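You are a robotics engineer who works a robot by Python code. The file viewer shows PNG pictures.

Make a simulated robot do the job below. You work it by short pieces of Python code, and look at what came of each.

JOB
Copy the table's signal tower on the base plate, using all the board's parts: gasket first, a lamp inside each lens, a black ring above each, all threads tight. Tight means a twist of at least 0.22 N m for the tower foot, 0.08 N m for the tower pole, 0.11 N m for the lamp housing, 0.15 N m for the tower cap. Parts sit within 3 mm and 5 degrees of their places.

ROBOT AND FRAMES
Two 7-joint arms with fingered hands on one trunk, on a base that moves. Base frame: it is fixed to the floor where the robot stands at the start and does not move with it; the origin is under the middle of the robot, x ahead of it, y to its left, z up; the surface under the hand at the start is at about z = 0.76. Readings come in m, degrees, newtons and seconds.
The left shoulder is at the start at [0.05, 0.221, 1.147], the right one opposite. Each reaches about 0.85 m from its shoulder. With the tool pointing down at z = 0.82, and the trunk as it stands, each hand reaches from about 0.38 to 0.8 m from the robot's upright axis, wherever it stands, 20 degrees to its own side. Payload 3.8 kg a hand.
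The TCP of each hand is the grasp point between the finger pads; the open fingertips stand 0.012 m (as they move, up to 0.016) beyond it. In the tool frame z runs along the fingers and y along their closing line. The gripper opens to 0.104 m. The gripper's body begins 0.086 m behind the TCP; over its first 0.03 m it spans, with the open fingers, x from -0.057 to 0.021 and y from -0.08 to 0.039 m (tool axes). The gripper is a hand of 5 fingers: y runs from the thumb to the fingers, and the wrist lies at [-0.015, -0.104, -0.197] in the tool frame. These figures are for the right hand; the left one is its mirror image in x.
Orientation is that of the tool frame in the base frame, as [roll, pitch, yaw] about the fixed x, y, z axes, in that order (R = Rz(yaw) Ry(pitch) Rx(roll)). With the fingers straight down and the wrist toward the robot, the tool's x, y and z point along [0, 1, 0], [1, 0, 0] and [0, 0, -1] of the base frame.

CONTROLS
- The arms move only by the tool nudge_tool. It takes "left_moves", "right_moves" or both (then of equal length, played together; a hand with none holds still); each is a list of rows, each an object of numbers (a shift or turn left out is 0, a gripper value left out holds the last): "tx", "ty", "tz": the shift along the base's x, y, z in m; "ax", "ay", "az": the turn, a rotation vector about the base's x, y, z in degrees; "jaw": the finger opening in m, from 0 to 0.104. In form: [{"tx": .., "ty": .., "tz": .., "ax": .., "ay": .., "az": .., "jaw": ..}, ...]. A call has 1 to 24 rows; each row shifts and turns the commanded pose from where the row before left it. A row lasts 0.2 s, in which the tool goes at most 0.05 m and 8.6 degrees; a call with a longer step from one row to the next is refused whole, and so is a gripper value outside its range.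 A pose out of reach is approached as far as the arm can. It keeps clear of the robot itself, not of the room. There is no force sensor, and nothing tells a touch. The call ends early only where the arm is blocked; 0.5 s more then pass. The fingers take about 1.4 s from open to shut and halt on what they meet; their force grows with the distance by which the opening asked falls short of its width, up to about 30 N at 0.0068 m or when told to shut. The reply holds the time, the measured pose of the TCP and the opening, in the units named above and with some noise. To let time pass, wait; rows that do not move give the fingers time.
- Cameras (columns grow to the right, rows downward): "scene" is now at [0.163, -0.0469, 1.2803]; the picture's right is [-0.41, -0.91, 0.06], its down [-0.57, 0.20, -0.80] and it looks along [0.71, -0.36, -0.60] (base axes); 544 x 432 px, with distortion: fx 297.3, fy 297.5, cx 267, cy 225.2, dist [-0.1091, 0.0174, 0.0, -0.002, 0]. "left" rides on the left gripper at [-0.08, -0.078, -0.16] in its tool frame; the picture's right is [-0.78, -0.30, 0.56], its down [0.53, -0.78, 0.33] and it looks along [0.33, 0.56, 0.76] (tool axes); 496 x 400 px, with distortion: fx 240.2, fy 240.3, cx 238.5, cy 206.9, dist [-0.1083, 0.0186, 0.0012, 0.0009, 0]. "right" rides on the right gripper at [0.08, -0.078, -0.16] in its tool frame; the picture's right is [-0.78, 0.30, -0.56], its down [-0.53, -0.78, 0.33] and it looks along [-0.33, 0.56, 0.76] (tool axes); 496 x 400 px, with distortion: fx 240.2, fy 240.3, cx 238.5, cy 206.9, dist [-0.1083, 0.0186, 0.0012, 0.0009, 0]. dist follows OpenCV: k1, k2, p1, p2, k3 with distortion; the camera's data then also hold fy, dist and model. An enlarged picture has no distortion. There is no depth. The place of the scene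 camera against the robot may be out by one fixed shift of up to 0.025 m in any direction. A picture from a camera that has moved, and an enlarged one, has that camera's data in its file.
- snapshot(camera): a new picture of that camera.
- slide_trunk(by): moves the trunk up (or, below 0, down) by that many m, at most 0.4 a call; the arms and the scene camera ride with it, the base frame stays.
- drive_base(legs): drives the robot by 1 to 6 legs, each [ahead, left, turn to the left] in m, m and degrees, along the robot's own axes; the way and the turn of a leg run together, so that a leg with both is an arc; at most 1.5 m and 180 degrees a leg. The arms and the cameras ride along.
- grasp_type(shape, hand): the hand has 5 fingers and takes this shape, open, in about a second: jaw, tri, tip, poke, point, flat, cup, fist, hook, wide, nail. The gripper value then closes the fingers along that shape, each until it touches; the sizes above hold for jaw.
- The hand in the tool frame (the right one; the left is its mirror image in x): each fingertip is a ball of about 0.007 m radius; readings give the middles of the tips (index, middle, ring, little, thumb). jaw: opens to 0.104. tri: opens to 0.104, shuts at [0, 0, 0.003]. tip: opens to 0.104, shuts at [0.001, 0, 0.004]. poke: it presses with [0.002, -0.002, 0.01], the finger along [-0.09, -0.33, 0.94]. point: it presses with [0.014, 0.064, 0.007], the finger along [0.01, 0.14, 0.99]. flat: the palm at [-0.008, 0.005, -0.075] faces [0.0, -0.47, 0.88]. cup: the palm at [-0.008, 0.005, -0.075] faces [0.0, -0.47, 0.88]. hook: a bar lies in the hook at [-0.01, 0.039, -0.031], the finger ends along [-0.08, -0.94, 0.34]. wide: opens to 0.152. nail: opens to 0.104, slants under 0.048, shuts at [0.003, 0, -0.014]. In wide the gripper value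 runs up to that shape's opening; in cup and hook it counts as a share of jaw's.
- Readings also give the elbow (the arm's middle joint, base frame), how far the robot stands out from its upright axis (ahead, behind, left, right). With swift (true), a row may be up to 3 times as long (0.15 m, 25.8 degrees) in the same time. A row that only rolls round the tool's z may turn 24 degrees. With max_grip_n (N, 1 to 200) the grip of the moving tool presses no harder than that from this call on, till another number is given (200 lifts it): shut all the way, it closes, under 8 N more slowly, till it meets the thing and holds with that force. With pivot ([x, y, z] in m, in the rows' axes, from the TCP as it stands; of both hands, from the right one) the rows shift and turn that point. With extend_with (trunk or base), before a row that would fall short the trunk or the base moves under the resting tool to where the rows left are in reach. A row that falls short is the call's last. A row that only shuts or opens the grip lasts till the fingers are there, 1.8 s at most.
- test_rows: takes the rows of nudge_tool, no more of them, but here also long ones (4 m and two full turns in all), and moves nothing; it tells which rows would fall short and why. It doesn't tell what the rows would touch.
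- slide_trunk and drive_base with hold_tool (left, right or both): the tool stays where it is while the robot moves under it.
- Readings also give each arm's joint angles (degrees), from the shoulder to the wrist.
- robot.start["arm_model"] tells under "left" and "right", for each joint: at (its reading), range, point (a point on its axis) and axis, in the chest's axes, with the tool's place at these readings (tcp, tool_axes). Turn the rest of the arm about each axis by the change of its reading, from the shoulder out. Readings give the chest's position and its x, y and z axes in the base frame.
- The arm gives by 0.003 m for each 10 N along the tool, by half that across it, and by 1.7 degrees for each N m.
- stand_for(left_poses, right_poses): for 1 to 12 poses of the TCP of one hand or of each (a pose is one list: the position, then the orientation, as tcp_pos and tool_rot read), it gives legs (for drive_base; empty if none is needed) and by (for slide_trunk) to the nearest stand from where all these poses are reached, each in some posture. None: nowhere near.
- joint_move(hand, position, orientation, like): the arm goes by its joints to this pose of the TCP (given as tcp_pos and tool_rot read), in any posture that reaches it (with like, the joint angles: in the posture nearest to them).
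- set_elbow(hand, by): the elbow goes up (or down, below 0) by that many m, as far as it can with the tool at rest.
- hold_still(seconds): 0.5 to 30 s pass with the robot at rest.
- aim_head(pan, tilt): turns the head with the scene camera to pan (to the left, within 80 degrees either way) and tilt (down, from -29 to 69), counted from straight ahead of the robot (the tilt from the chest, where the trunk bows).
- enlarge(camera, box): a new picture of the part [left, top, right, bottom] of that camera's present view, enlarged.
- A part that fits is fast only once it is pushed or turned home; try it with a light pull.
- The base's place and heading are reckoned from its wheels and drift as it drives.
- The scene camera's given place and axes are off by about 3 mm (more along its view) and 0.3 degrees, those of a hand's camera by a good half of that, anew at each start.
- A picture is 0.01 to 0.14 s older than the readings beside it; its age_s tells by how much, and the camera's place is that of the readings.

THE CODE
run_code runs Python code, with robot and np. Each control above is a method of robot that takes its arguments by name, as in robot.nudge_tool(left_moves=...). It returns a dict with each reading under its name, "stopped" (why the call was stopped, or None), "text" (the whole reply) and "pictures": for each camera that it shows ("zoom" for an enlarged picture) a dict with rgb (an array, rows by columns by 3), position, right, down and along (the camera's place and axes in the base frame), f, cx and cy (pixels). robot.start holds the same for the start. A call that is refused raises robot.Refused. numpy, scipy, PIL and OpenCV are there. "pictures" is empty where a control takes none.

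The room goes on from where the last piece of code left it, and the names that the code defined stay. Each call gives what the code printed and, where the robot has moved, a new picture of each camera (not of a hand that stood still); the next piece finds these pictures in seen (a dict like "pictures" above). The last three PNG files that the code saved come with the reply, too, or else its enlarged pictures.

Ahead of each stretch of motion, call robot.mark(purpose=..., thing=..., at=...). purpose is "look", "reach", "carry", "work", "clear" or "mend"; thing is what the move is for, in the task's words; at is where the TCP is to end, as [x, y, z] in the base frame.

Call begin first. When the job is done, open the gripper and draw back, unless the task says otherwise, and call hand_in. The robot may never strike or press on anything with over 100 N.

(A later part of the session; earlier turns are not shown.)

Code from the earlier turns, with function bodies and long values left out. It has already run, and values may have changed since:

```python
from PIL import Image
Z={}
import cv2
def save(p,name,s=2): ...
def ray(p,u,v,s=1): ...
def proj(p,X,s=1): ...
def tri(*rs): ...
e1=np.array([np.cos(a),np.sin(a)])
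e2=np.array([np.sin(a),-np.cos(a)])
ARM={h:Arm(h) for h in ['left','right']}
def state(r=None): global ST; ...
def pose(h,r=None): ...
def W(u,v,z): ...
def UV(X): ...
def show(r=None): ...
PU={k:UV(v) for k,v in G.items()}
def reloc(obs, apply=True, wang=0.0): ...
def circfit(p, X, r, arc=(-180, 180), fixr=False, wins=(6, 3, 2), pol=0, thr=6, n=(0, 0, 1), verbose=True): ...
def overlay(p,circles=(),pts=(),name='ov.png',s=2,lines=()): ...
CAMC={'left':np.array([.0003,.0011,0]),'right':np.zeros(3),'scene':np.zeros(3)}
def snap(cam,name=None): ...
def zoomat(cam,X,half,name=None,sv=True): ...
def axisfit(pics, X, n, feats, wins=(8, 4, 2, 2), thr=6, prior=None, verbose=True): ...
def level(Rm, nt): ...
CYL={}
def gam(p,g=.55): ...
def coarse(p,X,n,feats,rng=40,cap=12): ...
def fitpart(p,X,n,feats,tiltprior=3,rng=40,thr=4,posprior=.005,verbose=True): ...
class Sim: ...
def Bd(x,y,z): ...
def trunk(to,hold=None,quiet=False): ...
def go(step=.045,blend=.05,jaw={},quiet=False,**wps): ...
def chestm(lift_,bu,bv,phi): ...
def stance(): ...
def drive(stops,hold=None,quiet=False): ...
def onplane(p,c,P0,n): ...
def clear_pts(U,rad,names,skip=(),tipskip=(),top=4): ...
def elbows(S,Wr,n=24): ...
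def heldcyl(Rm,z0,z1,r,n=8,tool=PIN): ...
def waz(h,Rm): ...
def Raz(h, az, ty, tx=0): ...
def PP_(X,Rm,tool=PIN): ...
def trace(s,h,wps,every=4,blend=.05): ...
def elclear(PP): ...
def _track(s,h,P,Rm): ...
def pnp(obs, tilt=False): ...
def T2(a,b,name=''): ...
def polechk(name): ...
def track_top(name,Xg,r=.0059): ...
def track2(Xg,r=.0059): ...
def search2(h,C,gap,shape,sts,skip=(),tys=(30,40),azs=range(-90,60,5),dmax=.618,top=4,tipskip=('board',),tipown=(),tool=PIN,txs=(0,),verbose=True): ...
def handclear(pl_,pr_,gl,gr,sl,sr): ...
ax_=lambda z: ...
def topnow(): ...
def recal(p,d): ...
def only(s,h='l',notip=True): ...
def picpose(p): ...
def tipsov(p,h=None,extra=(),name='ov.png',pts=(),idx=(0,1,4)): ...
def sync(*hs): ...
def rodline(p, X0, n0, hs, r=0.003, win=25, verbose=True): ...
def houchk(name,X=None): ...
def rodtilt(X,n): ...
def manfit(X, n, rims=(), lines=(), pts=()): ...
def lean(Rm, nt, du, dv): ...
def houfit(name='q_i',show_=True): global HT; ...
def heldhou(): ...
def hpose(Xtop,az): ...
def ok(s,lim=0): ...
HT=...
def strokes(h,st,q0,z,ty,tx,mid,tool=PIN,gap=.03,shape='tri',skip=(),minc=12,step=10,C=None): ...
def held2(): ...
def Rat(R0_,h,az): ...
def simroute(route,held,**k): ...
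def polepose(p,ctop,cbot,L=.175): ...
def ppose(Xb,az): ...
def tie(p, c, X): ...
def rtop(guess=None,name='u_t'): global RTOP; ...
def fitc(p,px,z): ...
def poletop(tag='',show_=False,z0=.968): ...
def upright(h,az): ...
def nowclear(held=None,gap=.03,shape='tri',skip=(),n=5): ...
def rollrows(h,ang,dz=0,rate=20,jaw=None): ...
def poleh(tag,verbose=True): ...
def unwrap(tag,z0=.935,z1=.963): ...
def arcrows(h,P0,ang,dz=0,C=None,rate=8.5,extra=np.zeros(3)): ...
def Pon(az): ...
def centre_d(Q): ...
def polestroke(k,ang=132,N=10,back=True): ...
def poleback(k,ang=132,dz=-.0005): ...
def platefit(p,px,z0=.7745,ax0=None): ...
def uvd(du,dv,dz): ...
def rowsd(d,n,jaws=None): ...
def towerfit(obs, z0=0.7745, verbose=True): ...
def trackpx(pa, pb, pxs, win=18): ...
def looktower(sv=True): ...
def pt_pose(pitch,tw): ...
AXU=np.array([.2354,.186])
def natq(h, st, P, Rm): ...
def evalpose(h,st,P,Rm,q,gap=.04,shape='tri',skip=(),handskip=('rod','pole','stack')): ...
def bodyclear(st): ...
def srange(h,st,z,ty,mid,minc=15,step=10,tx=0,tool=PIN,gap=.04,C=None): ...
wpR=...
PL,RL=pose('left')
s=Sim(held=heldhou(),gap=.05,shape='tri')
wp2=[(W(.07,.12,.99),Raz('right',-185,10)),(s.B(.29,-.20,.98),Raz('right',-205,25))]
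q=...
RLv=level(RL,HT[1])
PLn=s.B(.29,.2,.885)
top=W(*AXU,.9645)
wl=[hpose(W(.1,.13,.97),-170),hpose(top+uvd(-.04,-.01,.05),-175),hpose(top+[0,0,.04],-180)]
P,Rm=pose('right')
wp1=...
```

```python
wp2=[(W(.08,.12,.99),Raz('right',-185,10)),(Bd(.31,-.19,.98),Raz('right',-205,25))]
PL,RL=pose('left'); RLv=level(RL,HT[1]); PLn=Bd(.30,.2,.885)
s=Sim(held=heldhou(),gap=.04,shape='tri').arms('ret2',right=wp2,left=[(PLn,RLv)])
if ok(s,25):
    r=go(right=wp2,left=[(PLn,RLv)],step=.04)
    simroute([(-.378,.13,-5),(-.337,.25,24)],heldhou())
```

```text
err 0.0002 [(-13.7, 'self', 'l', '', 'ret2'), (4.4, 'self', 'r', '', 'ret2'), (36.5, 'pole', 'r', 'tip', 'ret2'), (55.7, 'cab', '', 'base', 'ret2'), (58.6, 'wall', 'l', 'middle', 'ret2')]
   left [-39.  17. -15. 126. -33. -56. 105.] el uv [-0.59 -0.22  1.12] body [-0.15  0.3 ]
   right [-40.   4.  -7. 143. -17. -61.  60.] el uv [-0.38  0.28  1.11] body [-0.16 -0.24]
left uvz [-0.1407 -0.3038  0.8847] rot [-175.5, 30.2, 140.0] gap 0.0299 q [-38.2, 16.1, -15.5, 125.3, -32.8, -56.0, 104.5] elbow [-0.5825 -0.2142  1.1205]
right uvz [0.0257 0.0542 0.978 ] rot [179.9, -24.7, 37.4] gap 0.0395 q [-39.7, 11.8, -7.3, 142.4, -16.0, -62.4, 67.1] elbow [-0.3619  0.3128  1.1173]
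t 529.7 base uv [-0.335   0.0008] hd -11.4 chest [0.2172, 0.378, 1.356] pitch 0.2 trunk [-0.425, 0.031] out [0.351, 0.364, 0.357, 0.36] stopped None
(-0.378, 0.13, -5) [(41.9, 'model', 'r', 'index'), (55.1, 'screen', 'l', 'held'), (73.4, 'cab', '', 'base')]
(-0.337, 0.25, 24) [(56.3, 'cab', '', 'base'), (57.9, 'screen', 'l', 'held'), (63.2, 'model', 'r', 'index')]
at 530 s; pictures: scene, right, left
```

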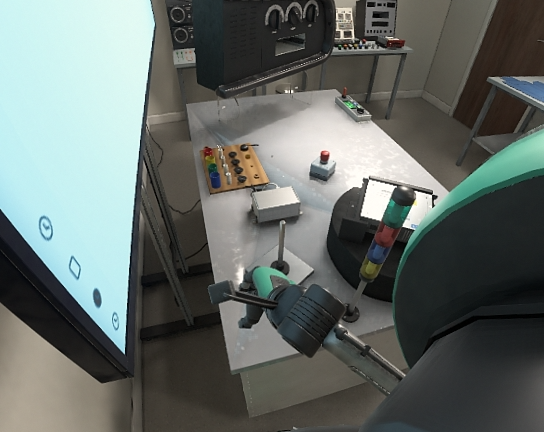

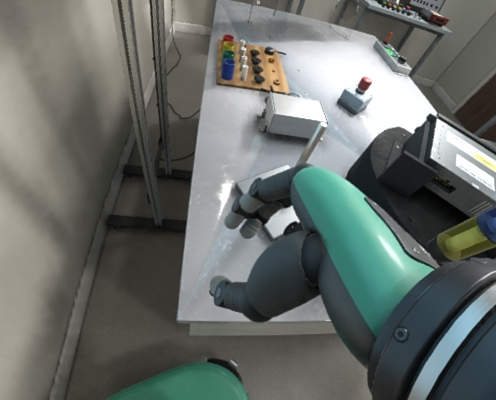

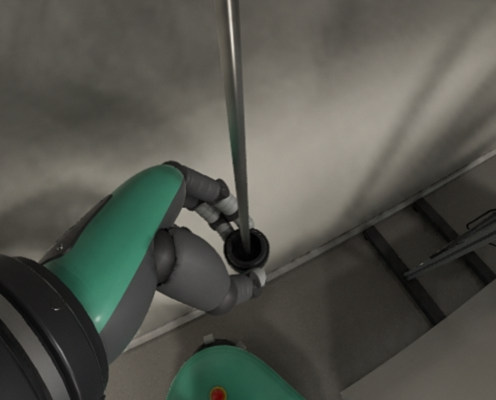

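```python
robot.mark(purpose='carry',thing='lamp housing',at=W(.02,.19,.885).round(3).tolist())
r=drive([(-.378,.13,-5),(-.339,.25,24)])
state(robot.aim_head(pan=30,tilt=40)); show()
p=snap('scene'); Z['h0']=p; overlay(p,pts=[W(*PU[k]) for k in PU],name='a.png'); print({k:v.round(4).tolist() for k,v in PU.items()})
```

```text
stance [ 0.2   -0.34   0.248 23.641] t 532.9 None
left uvz [0.0156 0.1871 0.8859] rot [-175.4, 30.2, 92.4] gap 0.0278 q [-38.1, 16.1, -15.5, 125.3, -32.8, -56.1, 104.5] elbow [-0.3516 -0.0788  1.1169]
right uvz [-0.1368  0.5504  0.9791] rot [-180.0, -24.9, -10.1] gap 0.0395 q [-39.8, 11.9, -7.2, 142.3, -15.7, -62.1, 67.1] elbow [-0.5885  0.4399  1.1175]
t 534.7 base uv [-0.3397  0.2479] hd -58.6 chest [0.0869, 0.1972, 1.3565] pitch 0.2 trunk [-0.426, 0.031] out [0.351, 0.373, 0.357, 0.333] stopped None
{'stud': [0.2437, 0.1857, 0.7843], 'gasket': [0.6795, 0.2281, 0.7853], 'foot': [0.7543, 0.2277, 0.8007], 'poletop': [0.9126, 0.0685, 0.9476], 'rodtop': [0.918, 0.134, 1.0114], 'cap': [0.885, 0.2299, 0.7941], 'gasketpeg': [0.6822, 0.2272, 0.7837], 'ring1': [0.6723, 0.167, 0.7867], 'ring2': [0.7314, 0.1673, 0.7877], 'ring3': [0.7911, 0.1674, 0.788], 'ring4': [0.853, 0.1669, 0.7864], 'brass': [0.8262, 0.2272, 0.7806], 'lamp1': [0.6705, 0.1174, 0.8158], 'lamp2': [0.7303, 0.1174, 0.8158], 'lamp3': [0.7891, 0.118, 0.8166], 'lamp4': [0.8507, 0.1172, 0.8153], 'blue': [0.6689, 0.0685, 0.8234], 'green': [0.7286, 0.0684, 0.8236], 'yellow': [0.7888, 0.0684, 0.8234], 'red': [0.8472, 0.0689, 0.8242], 'housing': [0.9178, 0.1342, 0.7976], 'bcorner_far': [0.9438, 0.2663, 0.772], 'tcorner': [0.0, 0.0, 0.76], 'model': [0.0589, 0.3213, 0.765], 'pc1': [0.2601, 0.0913, 0.7724], 'pc2': [0.3294, 0.2113, 0.7737], 'pc3': [0.2107, 0.2807, 0.7726], 'pc4': [0.1415, 0.1608, 0.7713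], 'pole': [0.9126, 0.0685, 0.9476], 'tcorner2': [0.0, 0.94, 0.76], 'boss': [0.2354, 0.186, 0.808], 'fcorner': [1.495, 0.0, 0.76]}
at 535 s; pictures: scene, right, left, a.png
```

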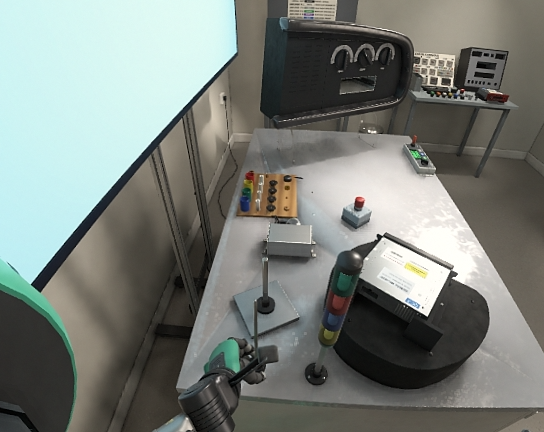

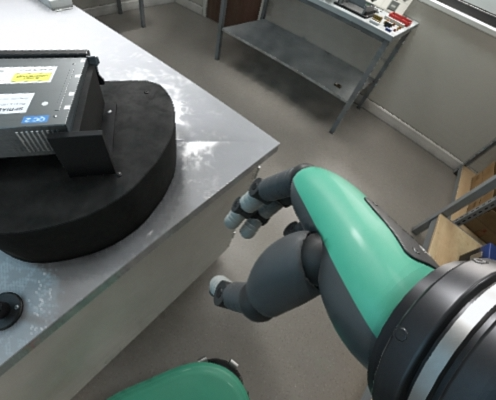

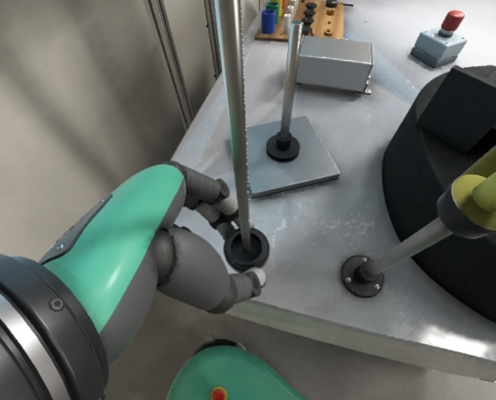

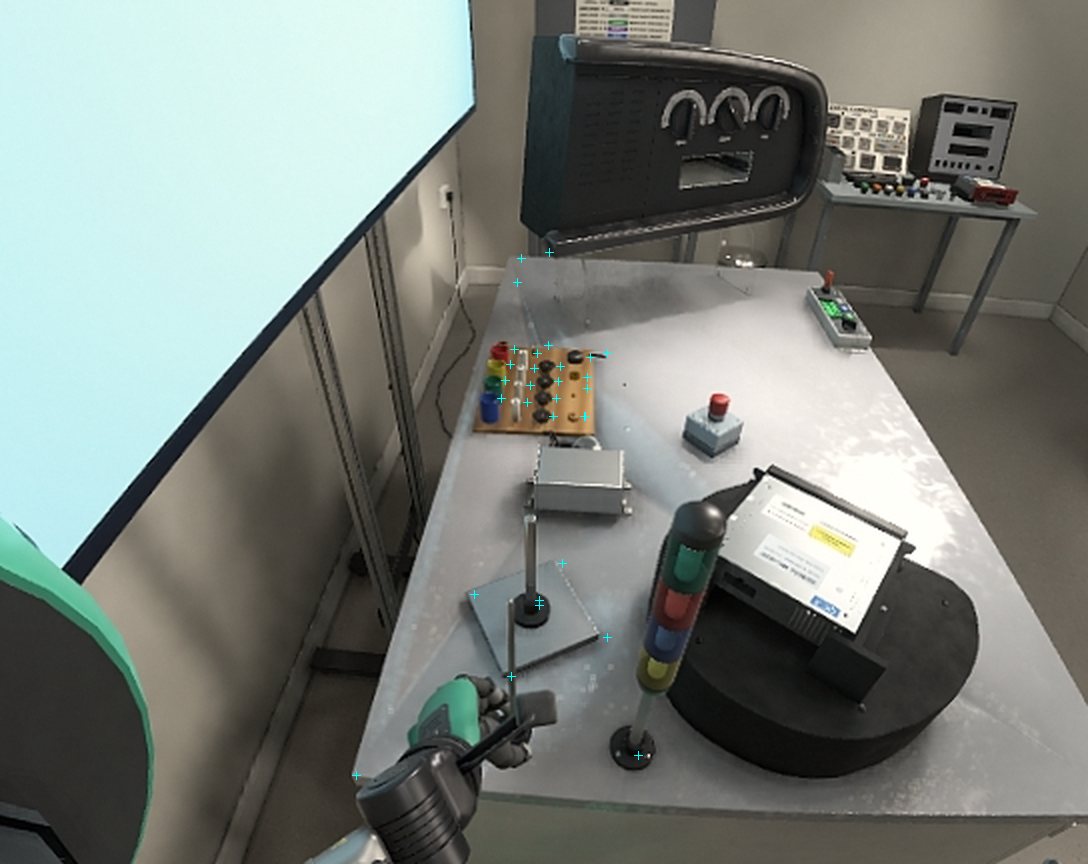

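```python
reloc([('h0',354,771,'tcorner'),('h0',509,258,'fcorner'),('h0',531,597,'boss'),('h0',633,747,'model'),('h0',542,414,'ring1'),('h0',575,355,'cap')])
def marks(cam,names,half=.05,sz=330,g=.6):
    ims=[]
    for n_ in names:
        X=W(*PU[n_]) if isinstance(n_,str) else n_; p=gam(zoomat(cam,X,half,'m_%d'%len(ims),sv=False),g); im=np.array(Image.fromarray(p['rgb']).resize((p['rgb'].shape[1]*2,p['rgb'].shape[0]*2),Image.LANCZOS)); c=proj(p,X,2)[0]
        cv2.drawMarker(im,(int(round(c[0])),int(round(c[1]))),(0,255,255),cv2.MARKER_CROSS,15,1); x0=int(np.clip(c[0]-sz/2,0,im.shape[1]-sz)); y0=int(np.clip(c[1]-sz/2,0,im.shape[0]-sz)); ims.append(im[y0:y0+sz,x0:x0+sz]); MK[len(ims)-1]=(n_,x0,y0)
    while len(ims)%3: ims.append(ims[0]*0)
    Image.fromarray(np.vstack([np.hstack(ims[i:i+3]) for i in range(0,len(ims),3)])).save('a.png')
def mkobs(pxs,sz=330):
    out=[]
    for x,y in pxs:
        i=int(y//sz)*3+int(x//sz); n_,x0,y0=MK[i]; out.append(('m_%d'%i,x%sz+x0,y%sz+y0,n_))
    return out
MK={}
marks('scene',['tcorner','tcorner2','fcorner','boss','model','pc3'],half=.08)
```

```text
base uv [-0.3397  0.2479] -> [-0.3467  0.2448] dang 1.38 res mm [3.4 3.5 1.8 1.3 0.8 6.9]
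Traceback (most recent call last):
  File "code239", line 15, in <module>
    marks('scene',['tcorner','tcorner2','fcorner','boss','model','pc3'],half=.08)
    ~~~~~^^^^^^^^^^^^^^^^^^^^^^^^^^^^^^^^^^^^^^^^^^^^^^^^^^^^^^^^^^^^^^^^^^^^^^^^
  File "code239", line 5, in marks
    X=W(*PU[n_]) if isinstance(n_,str) else n_; p=gam(zoomat(cam,X,half,'m_%d'%len(ims),sv=False),g); im=np.array(Image.fromarray(p['rgb']).resize((p['rgb'].shape[1]*2,p['rgb'].shape[0]*2),Image.LANCZOS)); c=proj(p,X,2)[0]
                                                      ~~~~~~^^^^^^^^^^^^^^^^^^^^^^^^^^^^^^^^^^^^^
  File "code41", line 22, in zoomat
    p=zoom(cam,box)
  File "code41", line 10, in zoom
    p=fixcam(robot.enlarge(camera=cam,box=[int(round(b)) for b in box])['pictures']['zoom'],cam)
             ~~~~~~~~~~~~~^^^^^^^^^^^^^^^^^^^^^^^^^^^^^^^^^^^^^^^^^^^^^
Refused: the box must be [left, top, right, bottom]
at 535 s; pictures: 1352_zoom.png
```

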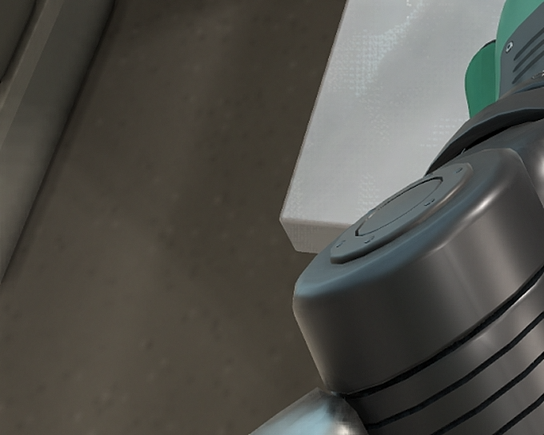

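```python
marks('scene',['tcorner','fcorner','boss','model','pc3',W(.2354,.186,.9645)],half=.08)
sync('left'); pl_=gam(zoomat('left',W(.2354,.186,.88),.11,'h_l',sv=False),.6); overlay(pl_,[(W(.2354,.186,.808),.0119),(W(.2354,.186,.9645),.0056)],pts=[W(*PU[k][:2],.7745) for k in ('pc1','pc2','pc3','pc4')],name='b.png')
```

```text
at 535 s; pictures: a.png, b.png
```

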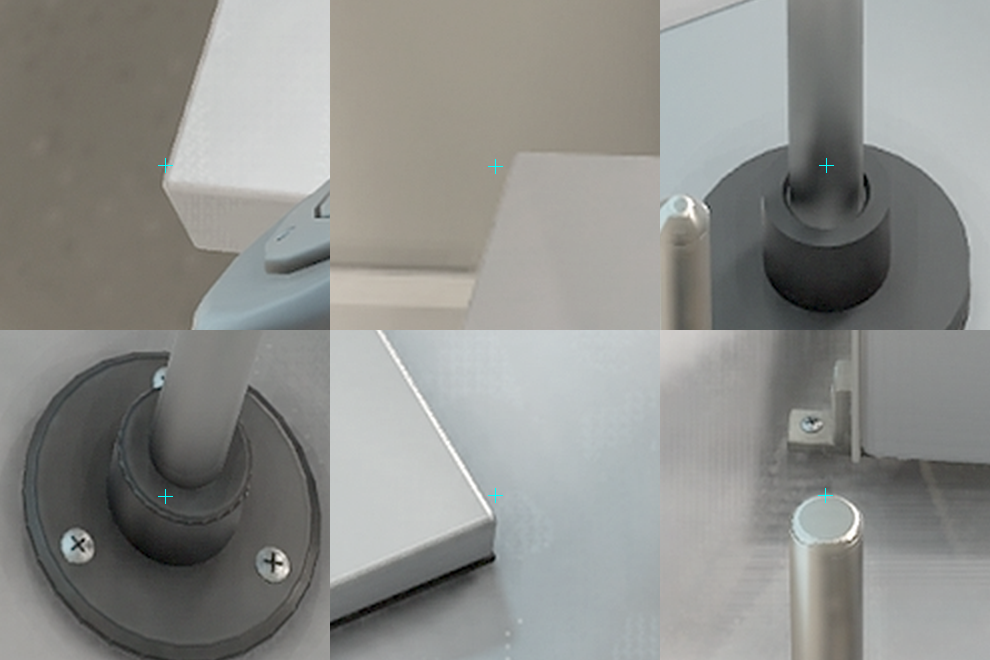

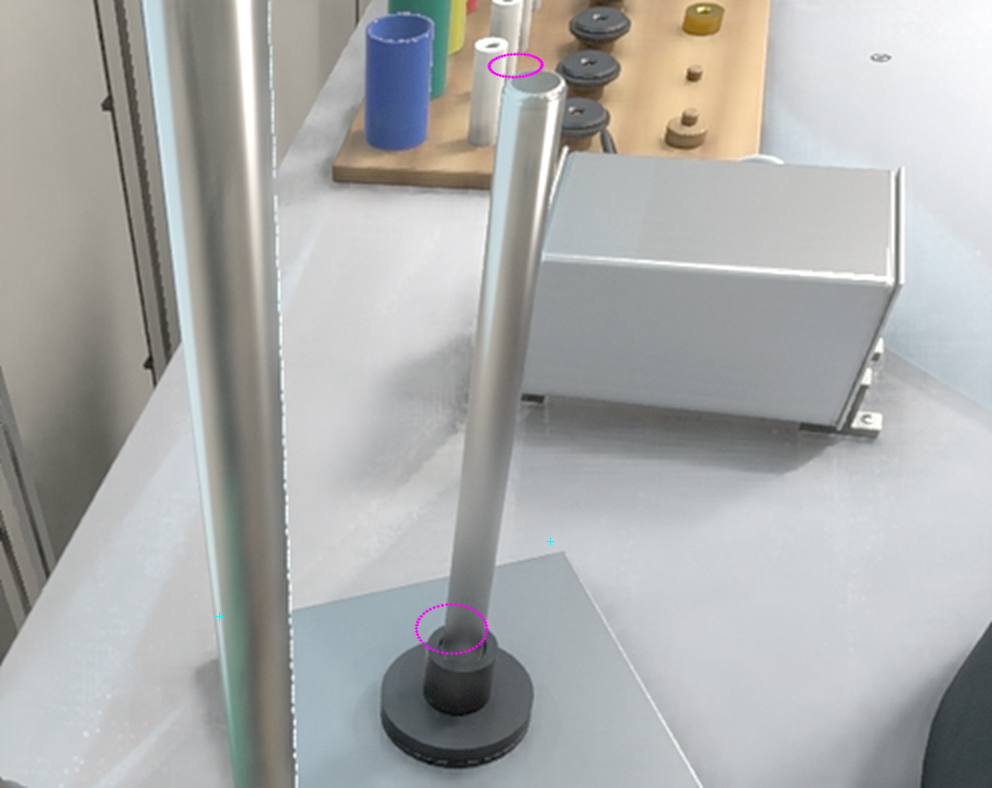

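```python
PU['ptop']=np.array([.2354,.186,.9645])
obs=mkobs([(163,187),(514,152),(827,196),(172,508),(492,515),(827,520)]); obs[-1]=obs[-1][:3]+('ptop',)
reloc(obs)
for o_ in obs:
    U=PU[o_[3]]; o,d=ray(Z[o_[0]],o_[1],o_[2],2); print(o_[3],(UV(o+d*(U[2]-o[2])/d[2])-U).round(4))
ol=[('h_l',461,648,'boss'),('h_l',535,82,'ptop'),('h_l',564,552,'pc2')]
for o_ in ol:
    U=PU[o_[3]]; o,d=ray(Z[o_[0]],o_[1],o_[2],2); print('left',o_[3],(UV(o+d*(U[2]-o[2])/d[2])-U).round(4))
X,e=tri(ray(Z['h_l'],535,82,2),ray(Z[obs[-1][0]],obs[-1][1],obs[-1][2],2)); print(UV(X),e); print(CAMC, np.round(stance(),3))
```

```text
base uv [-0.3467  0.2448] -> [-0.3428  0.2461] dang -0.21 res mm [0.8 5.  2.5 2.2 1.4 1.8]
tcorner [-0.0005  0.0008  0.    ]
fcorner [ 0.0134 -0.0014  0.    ]
boss [-0.003 -0.     0.   ]
model [0.0022 0.0009 0.    ]
pc3 [-0.0001 -0.0014  0.    ]
ptop [-0.0024  0.      0.    ]
left boss [-0.0049  0.0042  0.    ]
left ptop [-0.0039  0.0046  0.    ]
left pc2 [-0.0005  0.005   0.    ]
[0.2342 0.1881 0.9634] [2.2, 2.2]
{'left': array([0.0003, 0.0011, 0.    ]), 'right': array([ 0.002 , -0.0007,  0.    ]), 'scene': array([0., 0., 0.])} [ 0.2   -0.343  0.246 24.804]
at 535 s; pictures: none, as the robot has not moved
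```

```python
AXU=np.array([.232,.190]); CYL['pole']=(*AXU,.007,.8,.966); CYL['model']=(.059,.3245,.021,.76,1.185)
Rm=pose('left')[1]; top=W(*AXU,.9645)
wl=[hpose(W(.07,.17,.96),-170),hpose(top+uvd(-.045,-.02,.035),-180)]
wr=[(Bd(.35,-.30,1.0),Raz('right',-160,25))]
s=Sim(held=heldhou(),gap=.035,shape='tri').arms('app',left=wl,right=wr); s.rep(6); s.trunk('tr',.05,hold=('left',)); s.rep(6)
s.arms('over',left=[hpose(top+[0,0,.03],-185)]); s.rep(5)
CYL['rod']=(*AXU,.003,.97,1.195)
print(srange('left',tuple(s.st),.962,30,-160,step=5)); del CYL['rod']
```

```text
err 0.0000 [(10.1, 'self', 'l', '', 'app'), (28.8, 'self', 'r', '', 'app'), (33.0, 'pole', 'l', 'held', 'app'), (59.6, 'cab', '', 'base', 'app'), (64.5, 'model', 'l', 'cam', 'app'), (65.2, 'screen', 'l', 'shoulder', 'app')]
   left [ -7.  14.  -5. 120. -19. -81.  95.] el uv [-0.22 -0.01  1.07] body [0.   0.29]
   right [-35.  25.  14. 137.  15. -62.  58.] el uv [-0.6   0.52  1.12] body [-0.12 -0.35]
  err 0.0000 [(33.0, 'pole', 'l', 'held', 'tr'), (57.9, 'bench', 'r', 'elbow', 'tr'), (59.6, 'cab', '', 'base', 'tr'), (60.7, 'self', 'l', '', 'tr'), (60.9, 'screen', 'l', 'shoulder', 'tr'), (79.8, 'model', 'l', 'cam', 'tr')]
   left [  11.   15.   -1.  138.  -14. -110.   82.] el uv [-0.13  0.02  0.92] body [0.1  0.29]
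   right [-36.  25.  17. 141.  16. -60.  59.] el uv [-0.6   0.52  0.99] body [-0.12 -0.35]
  err 0.0000 [(5.5, 'pole', 'l', 'held', 'over'), (51.1, 'model', 'l', 'wr', 'over'), (57.9, 'bench', 'r', 'elbow', 'over'), (59.6, 'cab', '', 'base', 'over'), (60.9, 'screen', 'l', 'shoulder', 'over')]
   left [  20.   13.   -5.  126.  -19. -109.   87.] el uv [-0.1   0.04  0.93] body [0.14 0.28]
   right [-36.  25.  17. 141.  16. -60.  59.] el uv [-0.6   0.52  0.99] body [-0.12 -0.35]
(180, [(-195, 'model/wr'), (-15, '')], [11.0, 11.0, 8.0, 129.0, 0.0, -90.0, 58.0], [-0.14, 0.03, 0.92])
at 535 s; pictures: none, as the robot has not moved
```

```python
robot.mark(purpose='carry',thing='lamp housing',at=wl[-1][0].round(3).tolist())
r=go(left=wl,right=wr,step=.03,quiet=True)
r=trunk(.075,hold='left'); sync('left'); nowclear(heldhou()); X,n=houfit(show_=True)
pl_=gam(zoomat('left',top-[0,0,.02],.05,'h_l',sv=False),.6); overlay(pl_,[(W(*AXU,.9645),.0056)],name='b.png')
ps=gam(zoomat('scene',top+uvd(-.02,-.01,.01),.06,'h_s',sv=False),.6); save(ps,'c.png')
```

```text
left uvz [0.1863 0.1685 0.9904] rot [-175.1, 30.6, 109.2] gap 0.0278 q [7.1, 14.1, -2.4, 134.6, -15.1, -104.5, 84.5] elbow [-0.1531  0.0123  0.9468]
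right uvz [-0.1511  0.6649  0.8749] rot [-179.8, -25.1, -6.8] gap 0.0395 q [-30.7, 10.6, 18.4, 139.7, 15.9, -64.2, 43.3] elbow [-0.5628  0.4558  0.9722]
t 539.8 base uv [-0.3428  0.2461] hd -58.6 chest [0.095, 0.181, 1.2302] pitch 3.7 trunk [-0.301, 0.156] out [0.476, 0.373, 0.357, 0.389] stopped None
[(30.3, 'pole', 'l', 'held'), (59.6, 'cab', '', 'base'), (61.5, 'screen', 'l', 'shoulder'), (76.6, 'bench', 'r', 'elbow'), (78.0, 'model', 'l', 'cam')]
t 539.8 score 25 top [-6.5 -2.3 -7.4] rel tilt 30.8 -4.4 lean [0.  0.2] tip heights [-10.1 -18.9 -11.2] rod px [-2.  -0.9 -0.7 -0.4 -0.7 -0.1]
at 540 s; pictures: scene, right, left, a.png, b.png, c.png
```

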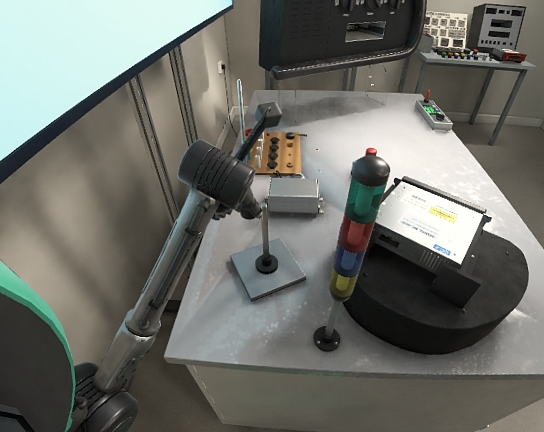

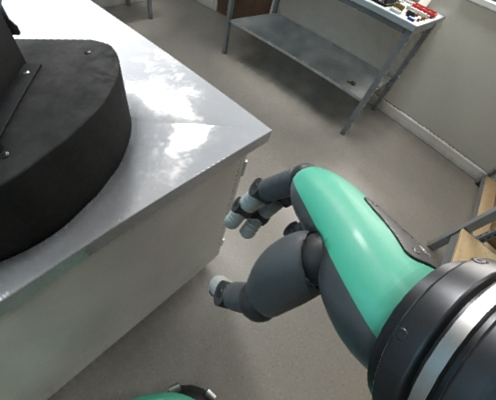

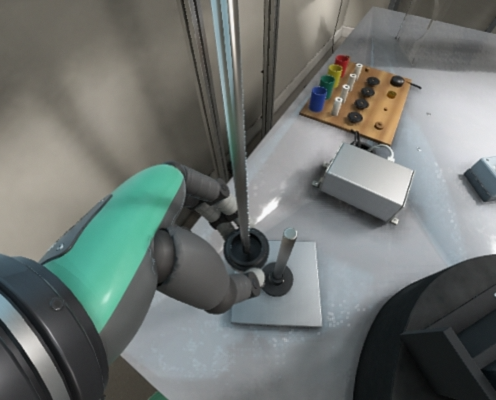

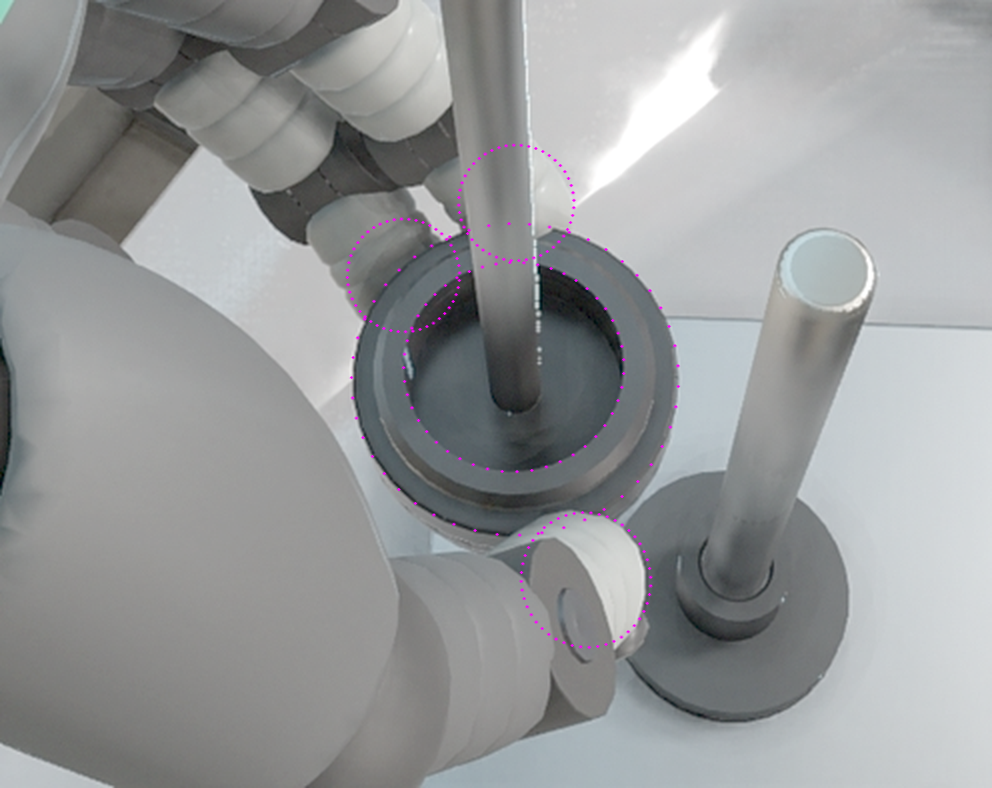

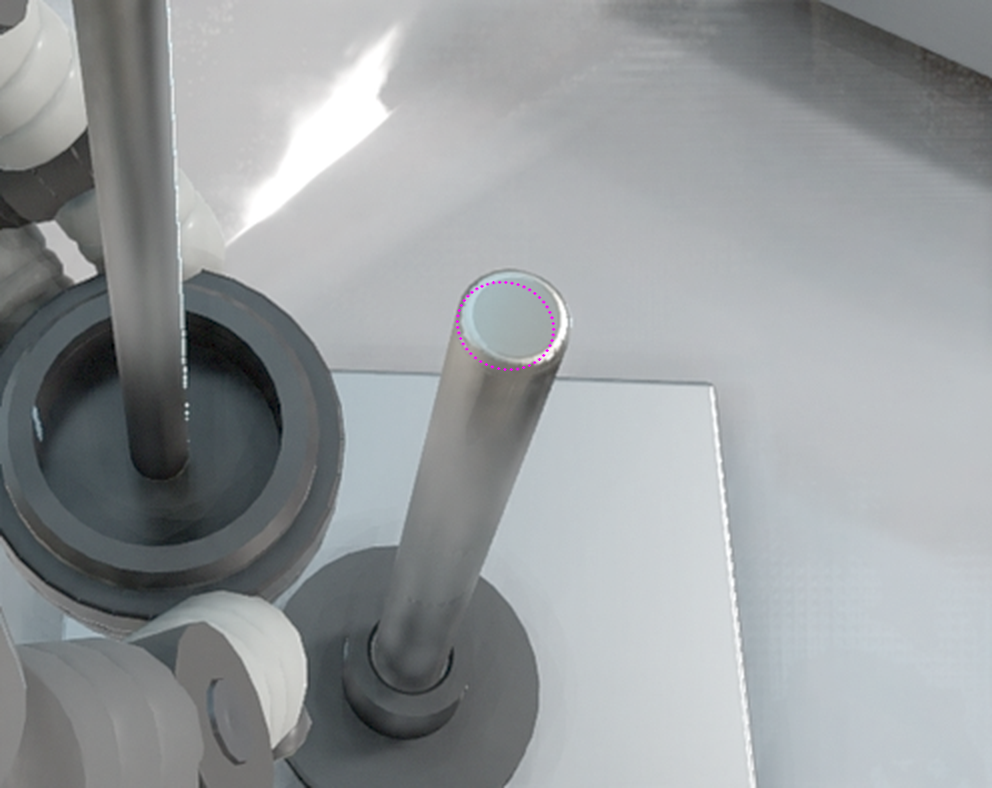

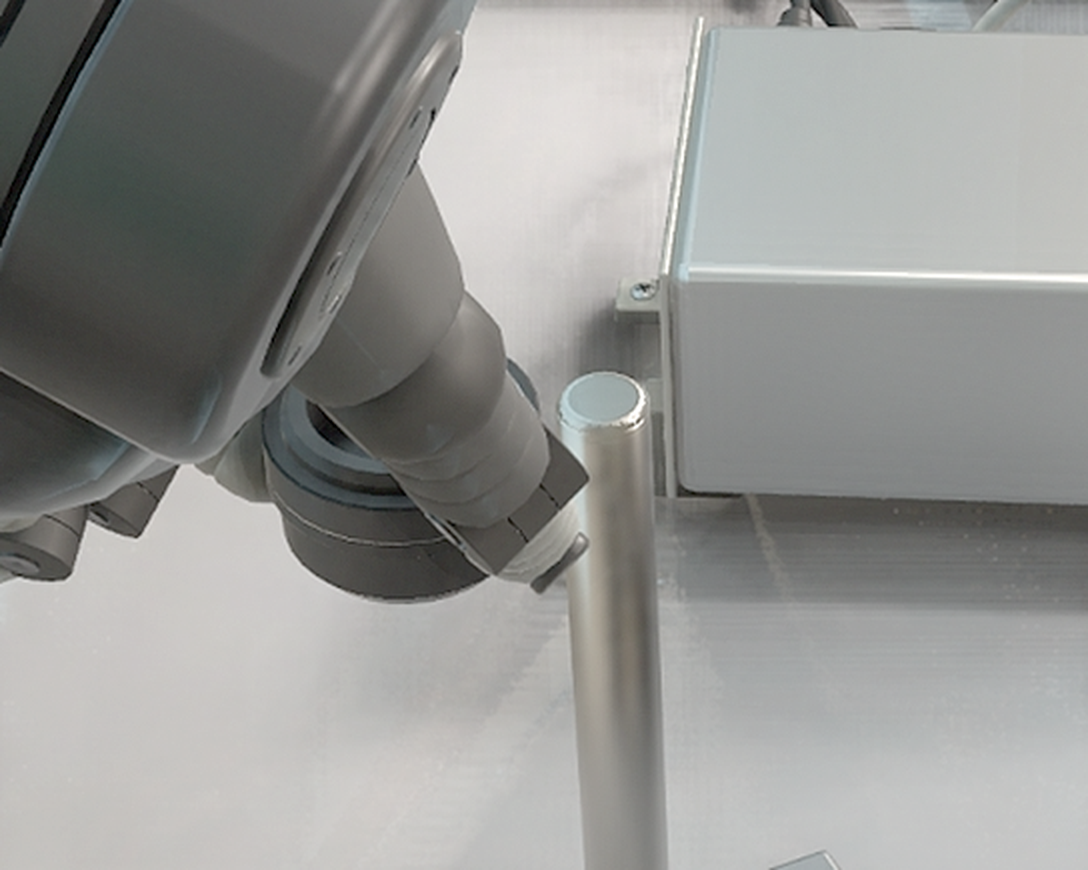

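```python
def footfit(p,X0,arcs=[(-150,-60),(60,150)],verbose=True):
    # flange top rim (dia 53.8) gives place and depth of the foot; returns the boss top centre
    n=np.array([0,0,1.]); F=[(-.0225,.0269,arcs),(0,.0119,(-100,100))]
    X=coarse(p,X0,n,F,30,cap=9); X,n=axisfit([p],X,n,F,wins=(6,3,2,2),thr=3,prior=(.02,.01),verbose=verbose); return X
pf=gam(zoomat('left',W(*AXU,.795),.04,'h_f',sv=False),.55); pt=gam(zoomat('left',W(*AXU,.9645),.02,'h_t',sv=False),.55)
Xb=footfit(pf,W(*AXU,.808),arcs=[(-170,-150),(60,150)]); overlay(pf,[(Xb,.0119),(Xb-[0,0,.0225],.0269)],name='a.png')
Xt=coarse(pt,W(*AXU,.9645),np.array([0,0,1.]),[(0,.0056,(-180,180))],40); Xt,r2=circfit(pt,Xt,.0056,wins=(6,3,2),thr=3); overlay(pt,[(Xt,r2)],name='b.png')
o=pt['position']; d=(Xt-o)/np.linalg.norm(Xt-o); print('by vertical',UV(tri((o,d),(Xb,np.array([0,0,1.])))[0]),'by height',UV(o+d*(Xb[2]+.157-o[2])/d[2]),'cam',UV(o))
ps=Z['h_s']; print('scene',UV(tri((o,d),ray(ps,604,398,2))[0]),tri((o,d),ray(ps,604,398,2))[1]); print('housing top',UV(X))
```

```text
axisfit [0.2329 0.1907 0.8112] tilt(u,v) deg [-0.  0.] n 59 mad px 0.35
circle [0.2333 0.1903 0.9651] dia 11.23 n 71 mad 0.04
by vertical [0.2329 0.1905 0.9661] by height [0.2319 0.1906 0.9682] cam [0.1365 0.2097 1.1756]
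scene [0.234  0.1882 0.9635] [2.0, 2.0]
housing top [0.1888 0.1699 1.0019]
at 540 s; pictures: a.png, b.png
```

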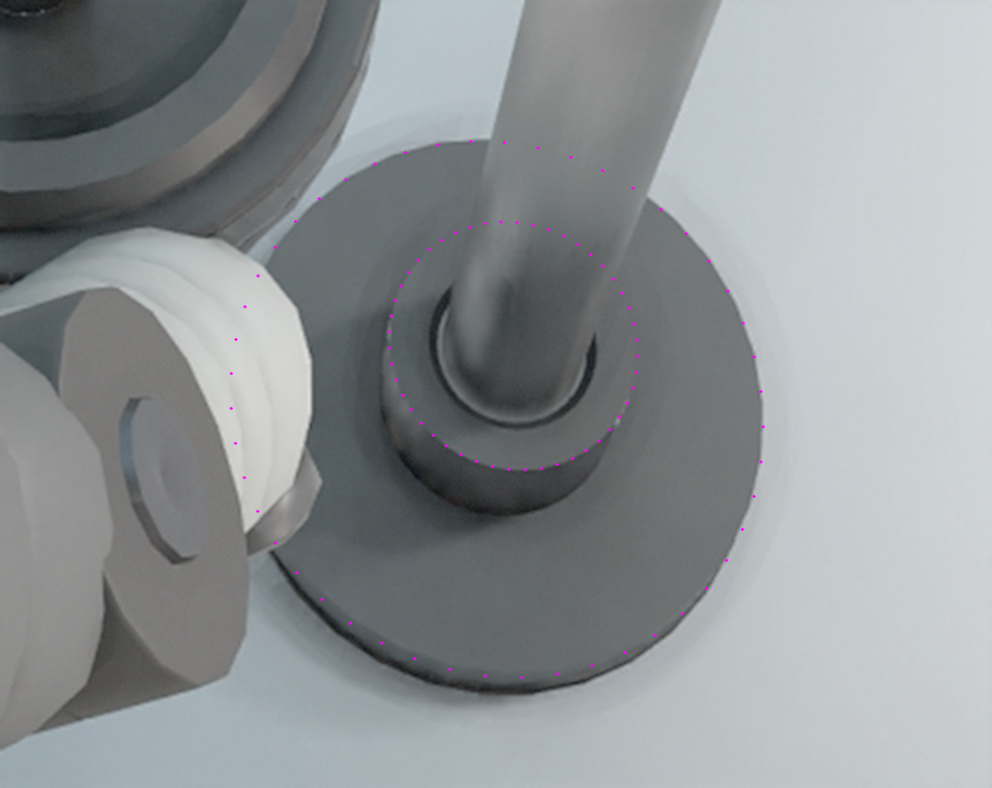

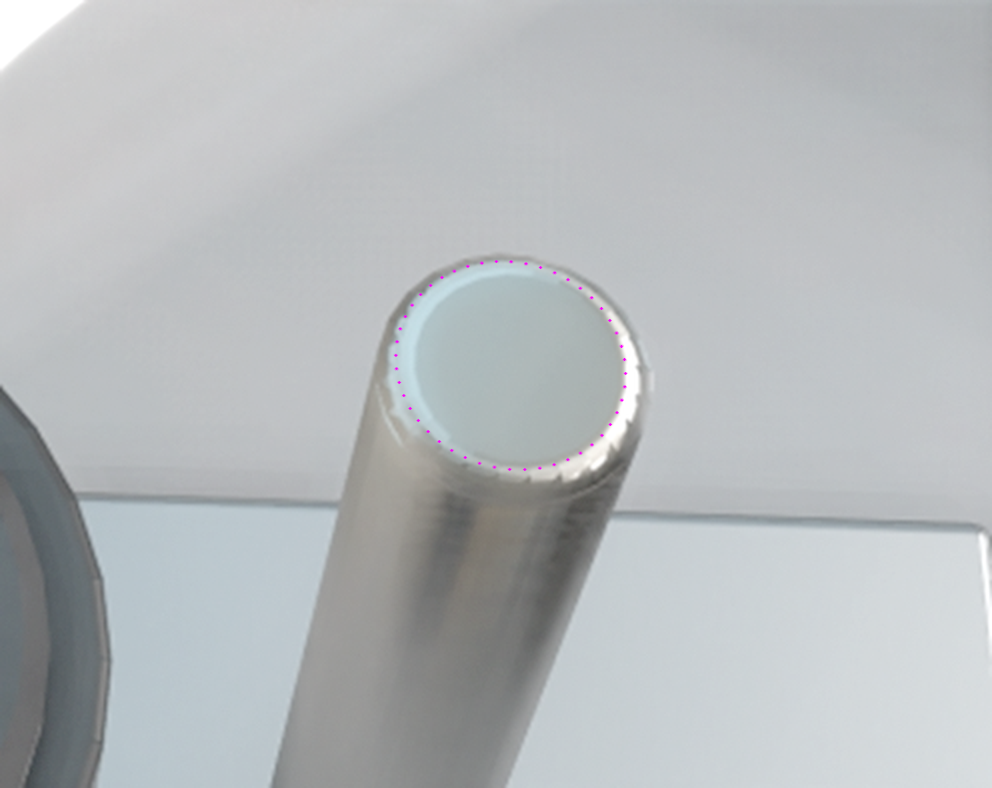

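```python
AXU=np.array([.2329,.1905]); CYL['pole']=(*AXU,.007,.8,.966); top=W(*AXU,.966); Rm=pose('left')[1]
wl=[hpose(top+[0,0,.035],-188),hpose(top+[0,0,.0265],-188)]
s=Sim(held=heldhou(),gap=.03,shape='tri').arms('over',left=wl,blend=.01); only(s).rep(4)
robot.mark(purpose='carry',thing='lamp housing',at=hpose(top+[0,0,.014],-188)[0].round(3).tolist())
r=go(left=wl,step=.018,blend=.01,quiet=True); sync('left'); X,n=houfit(show_=True); print('housing top',UV(X))
pf=gam(zoomat('left',W(*AXU,.795),.04,'h_f',sv=False),.55); overlay(pf,[(W(*AXU,.811),.0119),(W(*AXU,.7885),.0269)],name='b.png')
ps=gam(zoomat('scene',top,.04,'h_s',sv=False),.6); save(ps,'c.png')
```

```text
err 0.0000 [(3.5, 'pole', 'l', 'held', 'over'), (43.4, 'model', 'l', 'wr', 'over'), (51.5, 'self', 'l', '', 'over'), (59.6, 'cab', '', 'base', 'over')]
   left [  16.   11.   -6.  122.  -22. -105.   91.] el uv [-0.12  0.05  0.95] body [0.12 0.28]
   right [-31.  11.  18. 140.  16. -64.  43.] el uv [-0.56  0.46  0.98] body [-0.11 -0.28]
t 541.1 score 17 top [-6.8 -2.2 -7.4] rel tilt 31.1 -3.7 lean [0.3 0. ] tip heights [-10.  -18.8 -10.3] rod px [-2.5 -1.4 -1.3 -1.2 -2.4 -1.5]
housing top [0.2319 0.1908 0.9907]
at 541 s; pictures: scene, left, a.png, b.png, c.png
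```

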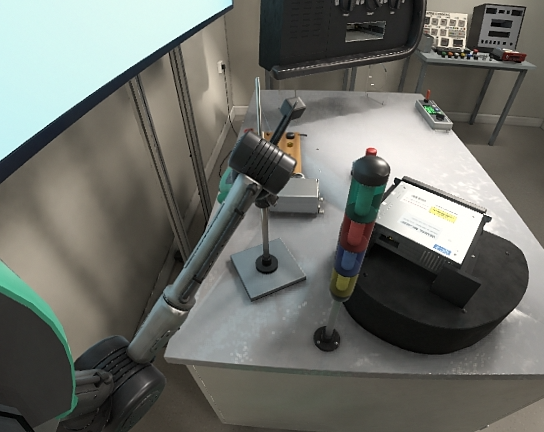

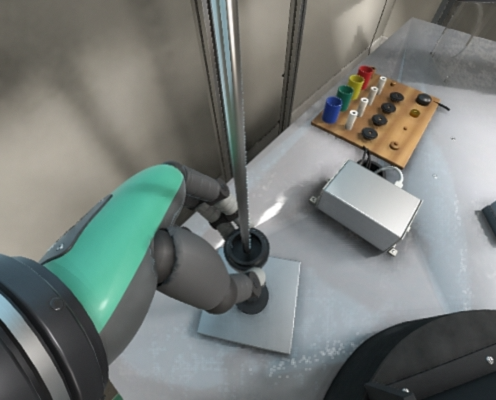

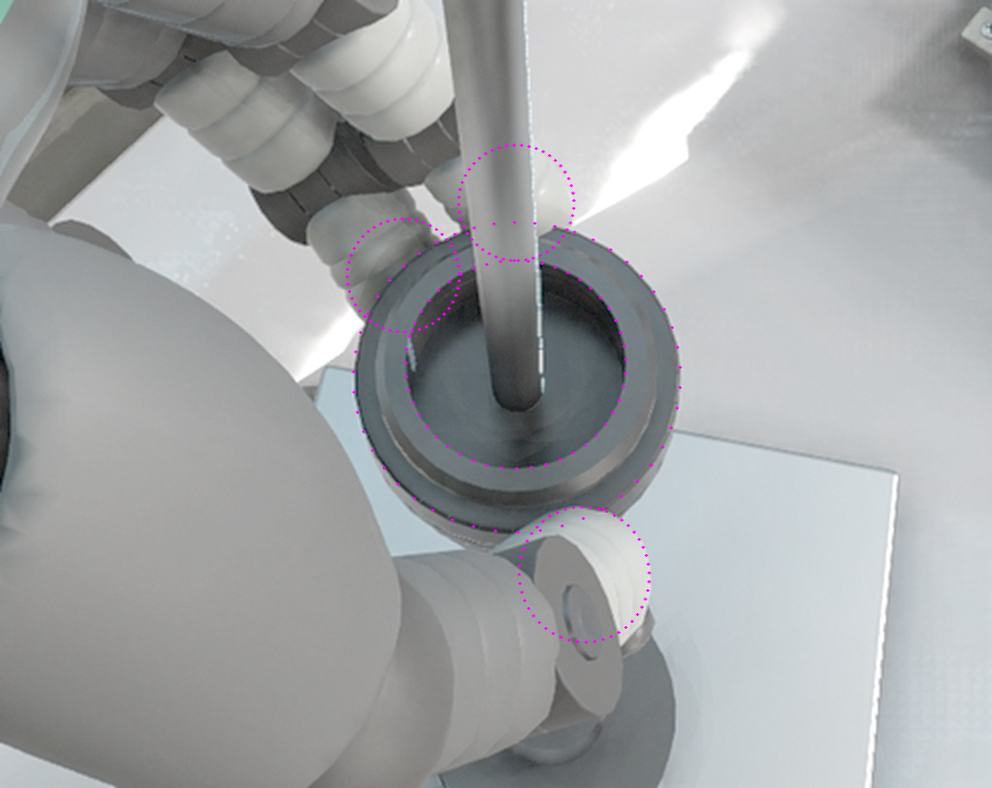

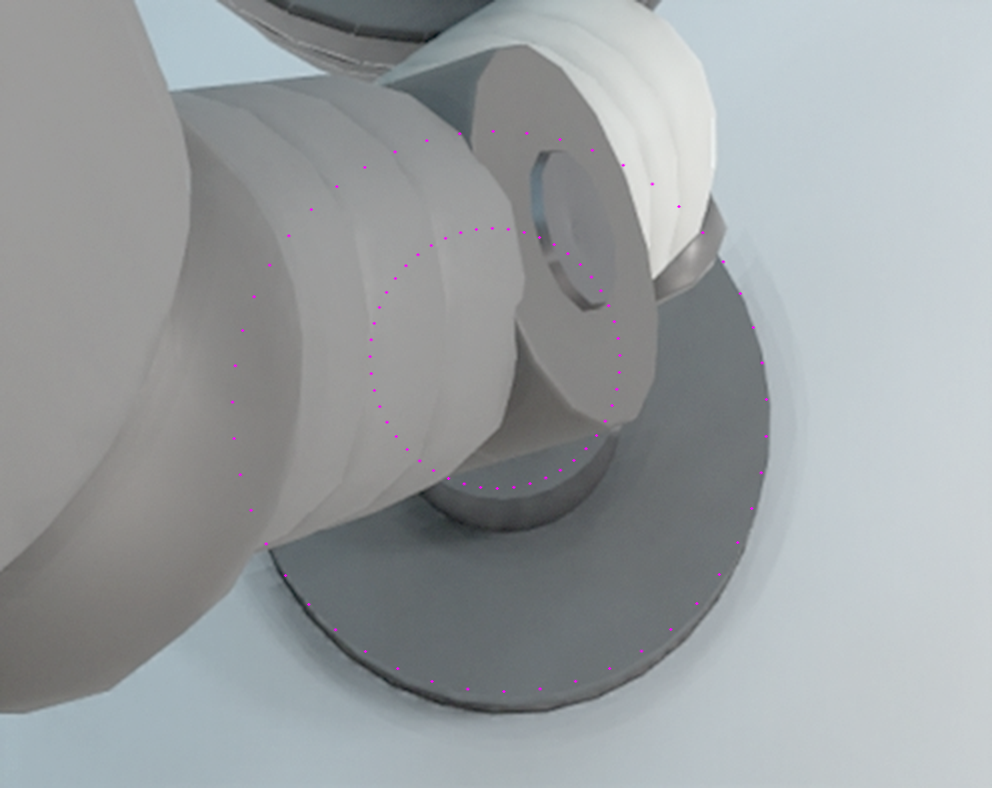

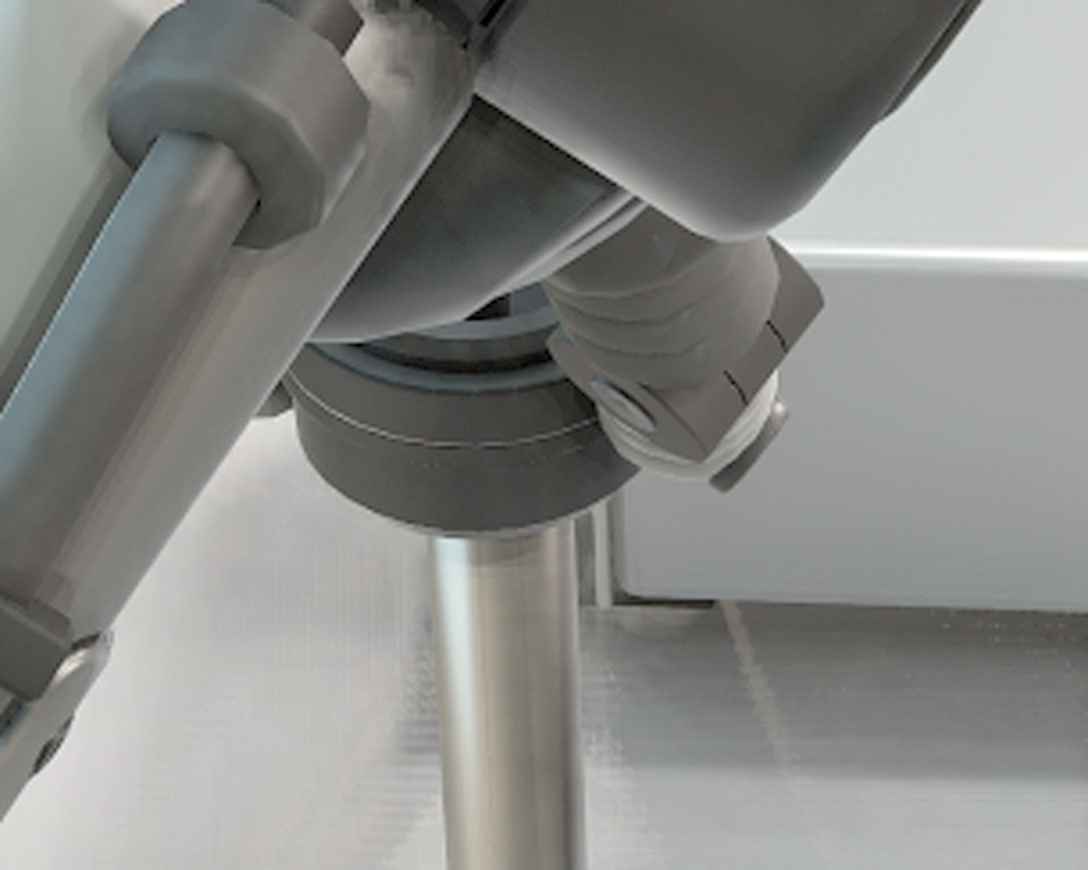

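```python
up=np.array([0,0,1.])
pf=gam(Z['h_f'],.55); Xb,_=axisfit([pf],W(*AXU,.811),up,[(-.0225,.0269,(-45,125)),(0,.0119,(-20,50))],wins=(8,4,2,2),thr=3,prior=(.01,.01)); overlay(pf,[(Xb,.0119),(Xb-[0,0,.0225],.0269)],name='b.png')
ps=gam(Z['h_s'],.6)
o=rodline(ps,W(*AXU,.966),up,np.linspace(-.045,-.025,5),r=.00675,win=30)
# pole plane as the scene camera sees it
D=np.array([ray(ps,*c[1:3])[1] for c in o]); nv=np.cross(D.mean(0),up); nv/=np.linalg.norm(nv); cam=ps['position']
Xs,ns=fitpart(ps,X,n,[(-.0025,.018,(-60,35)),(-.0085,.018,(-80,35))],tiltprior=.1,posprior=.003,rng=30)
Xs,ns=axisfit([ps],Xs,n,[(-.0025,.018,(-60,35)),(-.0085,.018,(-80,35))],prior=(.003,.1),wins=(3,2),thr=4)
overlay(ps,[(Xs-n*.0025,.018,n),(Xs-n*.0085,.018,n)],name='c.png')
print('scene: housing off the pole plane mm',((Xs-cam)@nv*1e3).round(2),'plane normal uv',(nv[:2]@e1).round(2),(nv[:2]@e2).round(2))
print('left: housing top - foot axis',(UV(X)-UV(Xb)).round(4))
```

```text
axisfit [0.232  0.1916 0.8134] tilt(u,v) deg [0. 0.] n 45 mad px 0.38
[[ -0.04 256.2  402.25  32.53 -24.05   0.99]
 [ -0.04 255.38 382.73  20.45 -24.     0.98]
 [ -0.04 255.92 362.92  12.45 -22.57   0.88]
 [ -0.03 255.82 342.92  14.11 -21.78   0.88]
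 [ -0.02 255.96 322.67  17.22 -20.74   0.91]]
axisfit [0.2275 0.1862 0.9922] tilt(u,v) deg [0.3 0. ] n 40 mad px 0.23
axisfit [0.2263 0.1864 0.9932] tilt(u,v) deg [0.3 0. ] n 40 mad px 0.20
scene: housing off the pole plane mm -0.64 plane normal uv 0.13 0.99
left: housing top - foot axis [-0.     -0.0008  0.1773]
at 541 s; pictures: b.png, c.png
```

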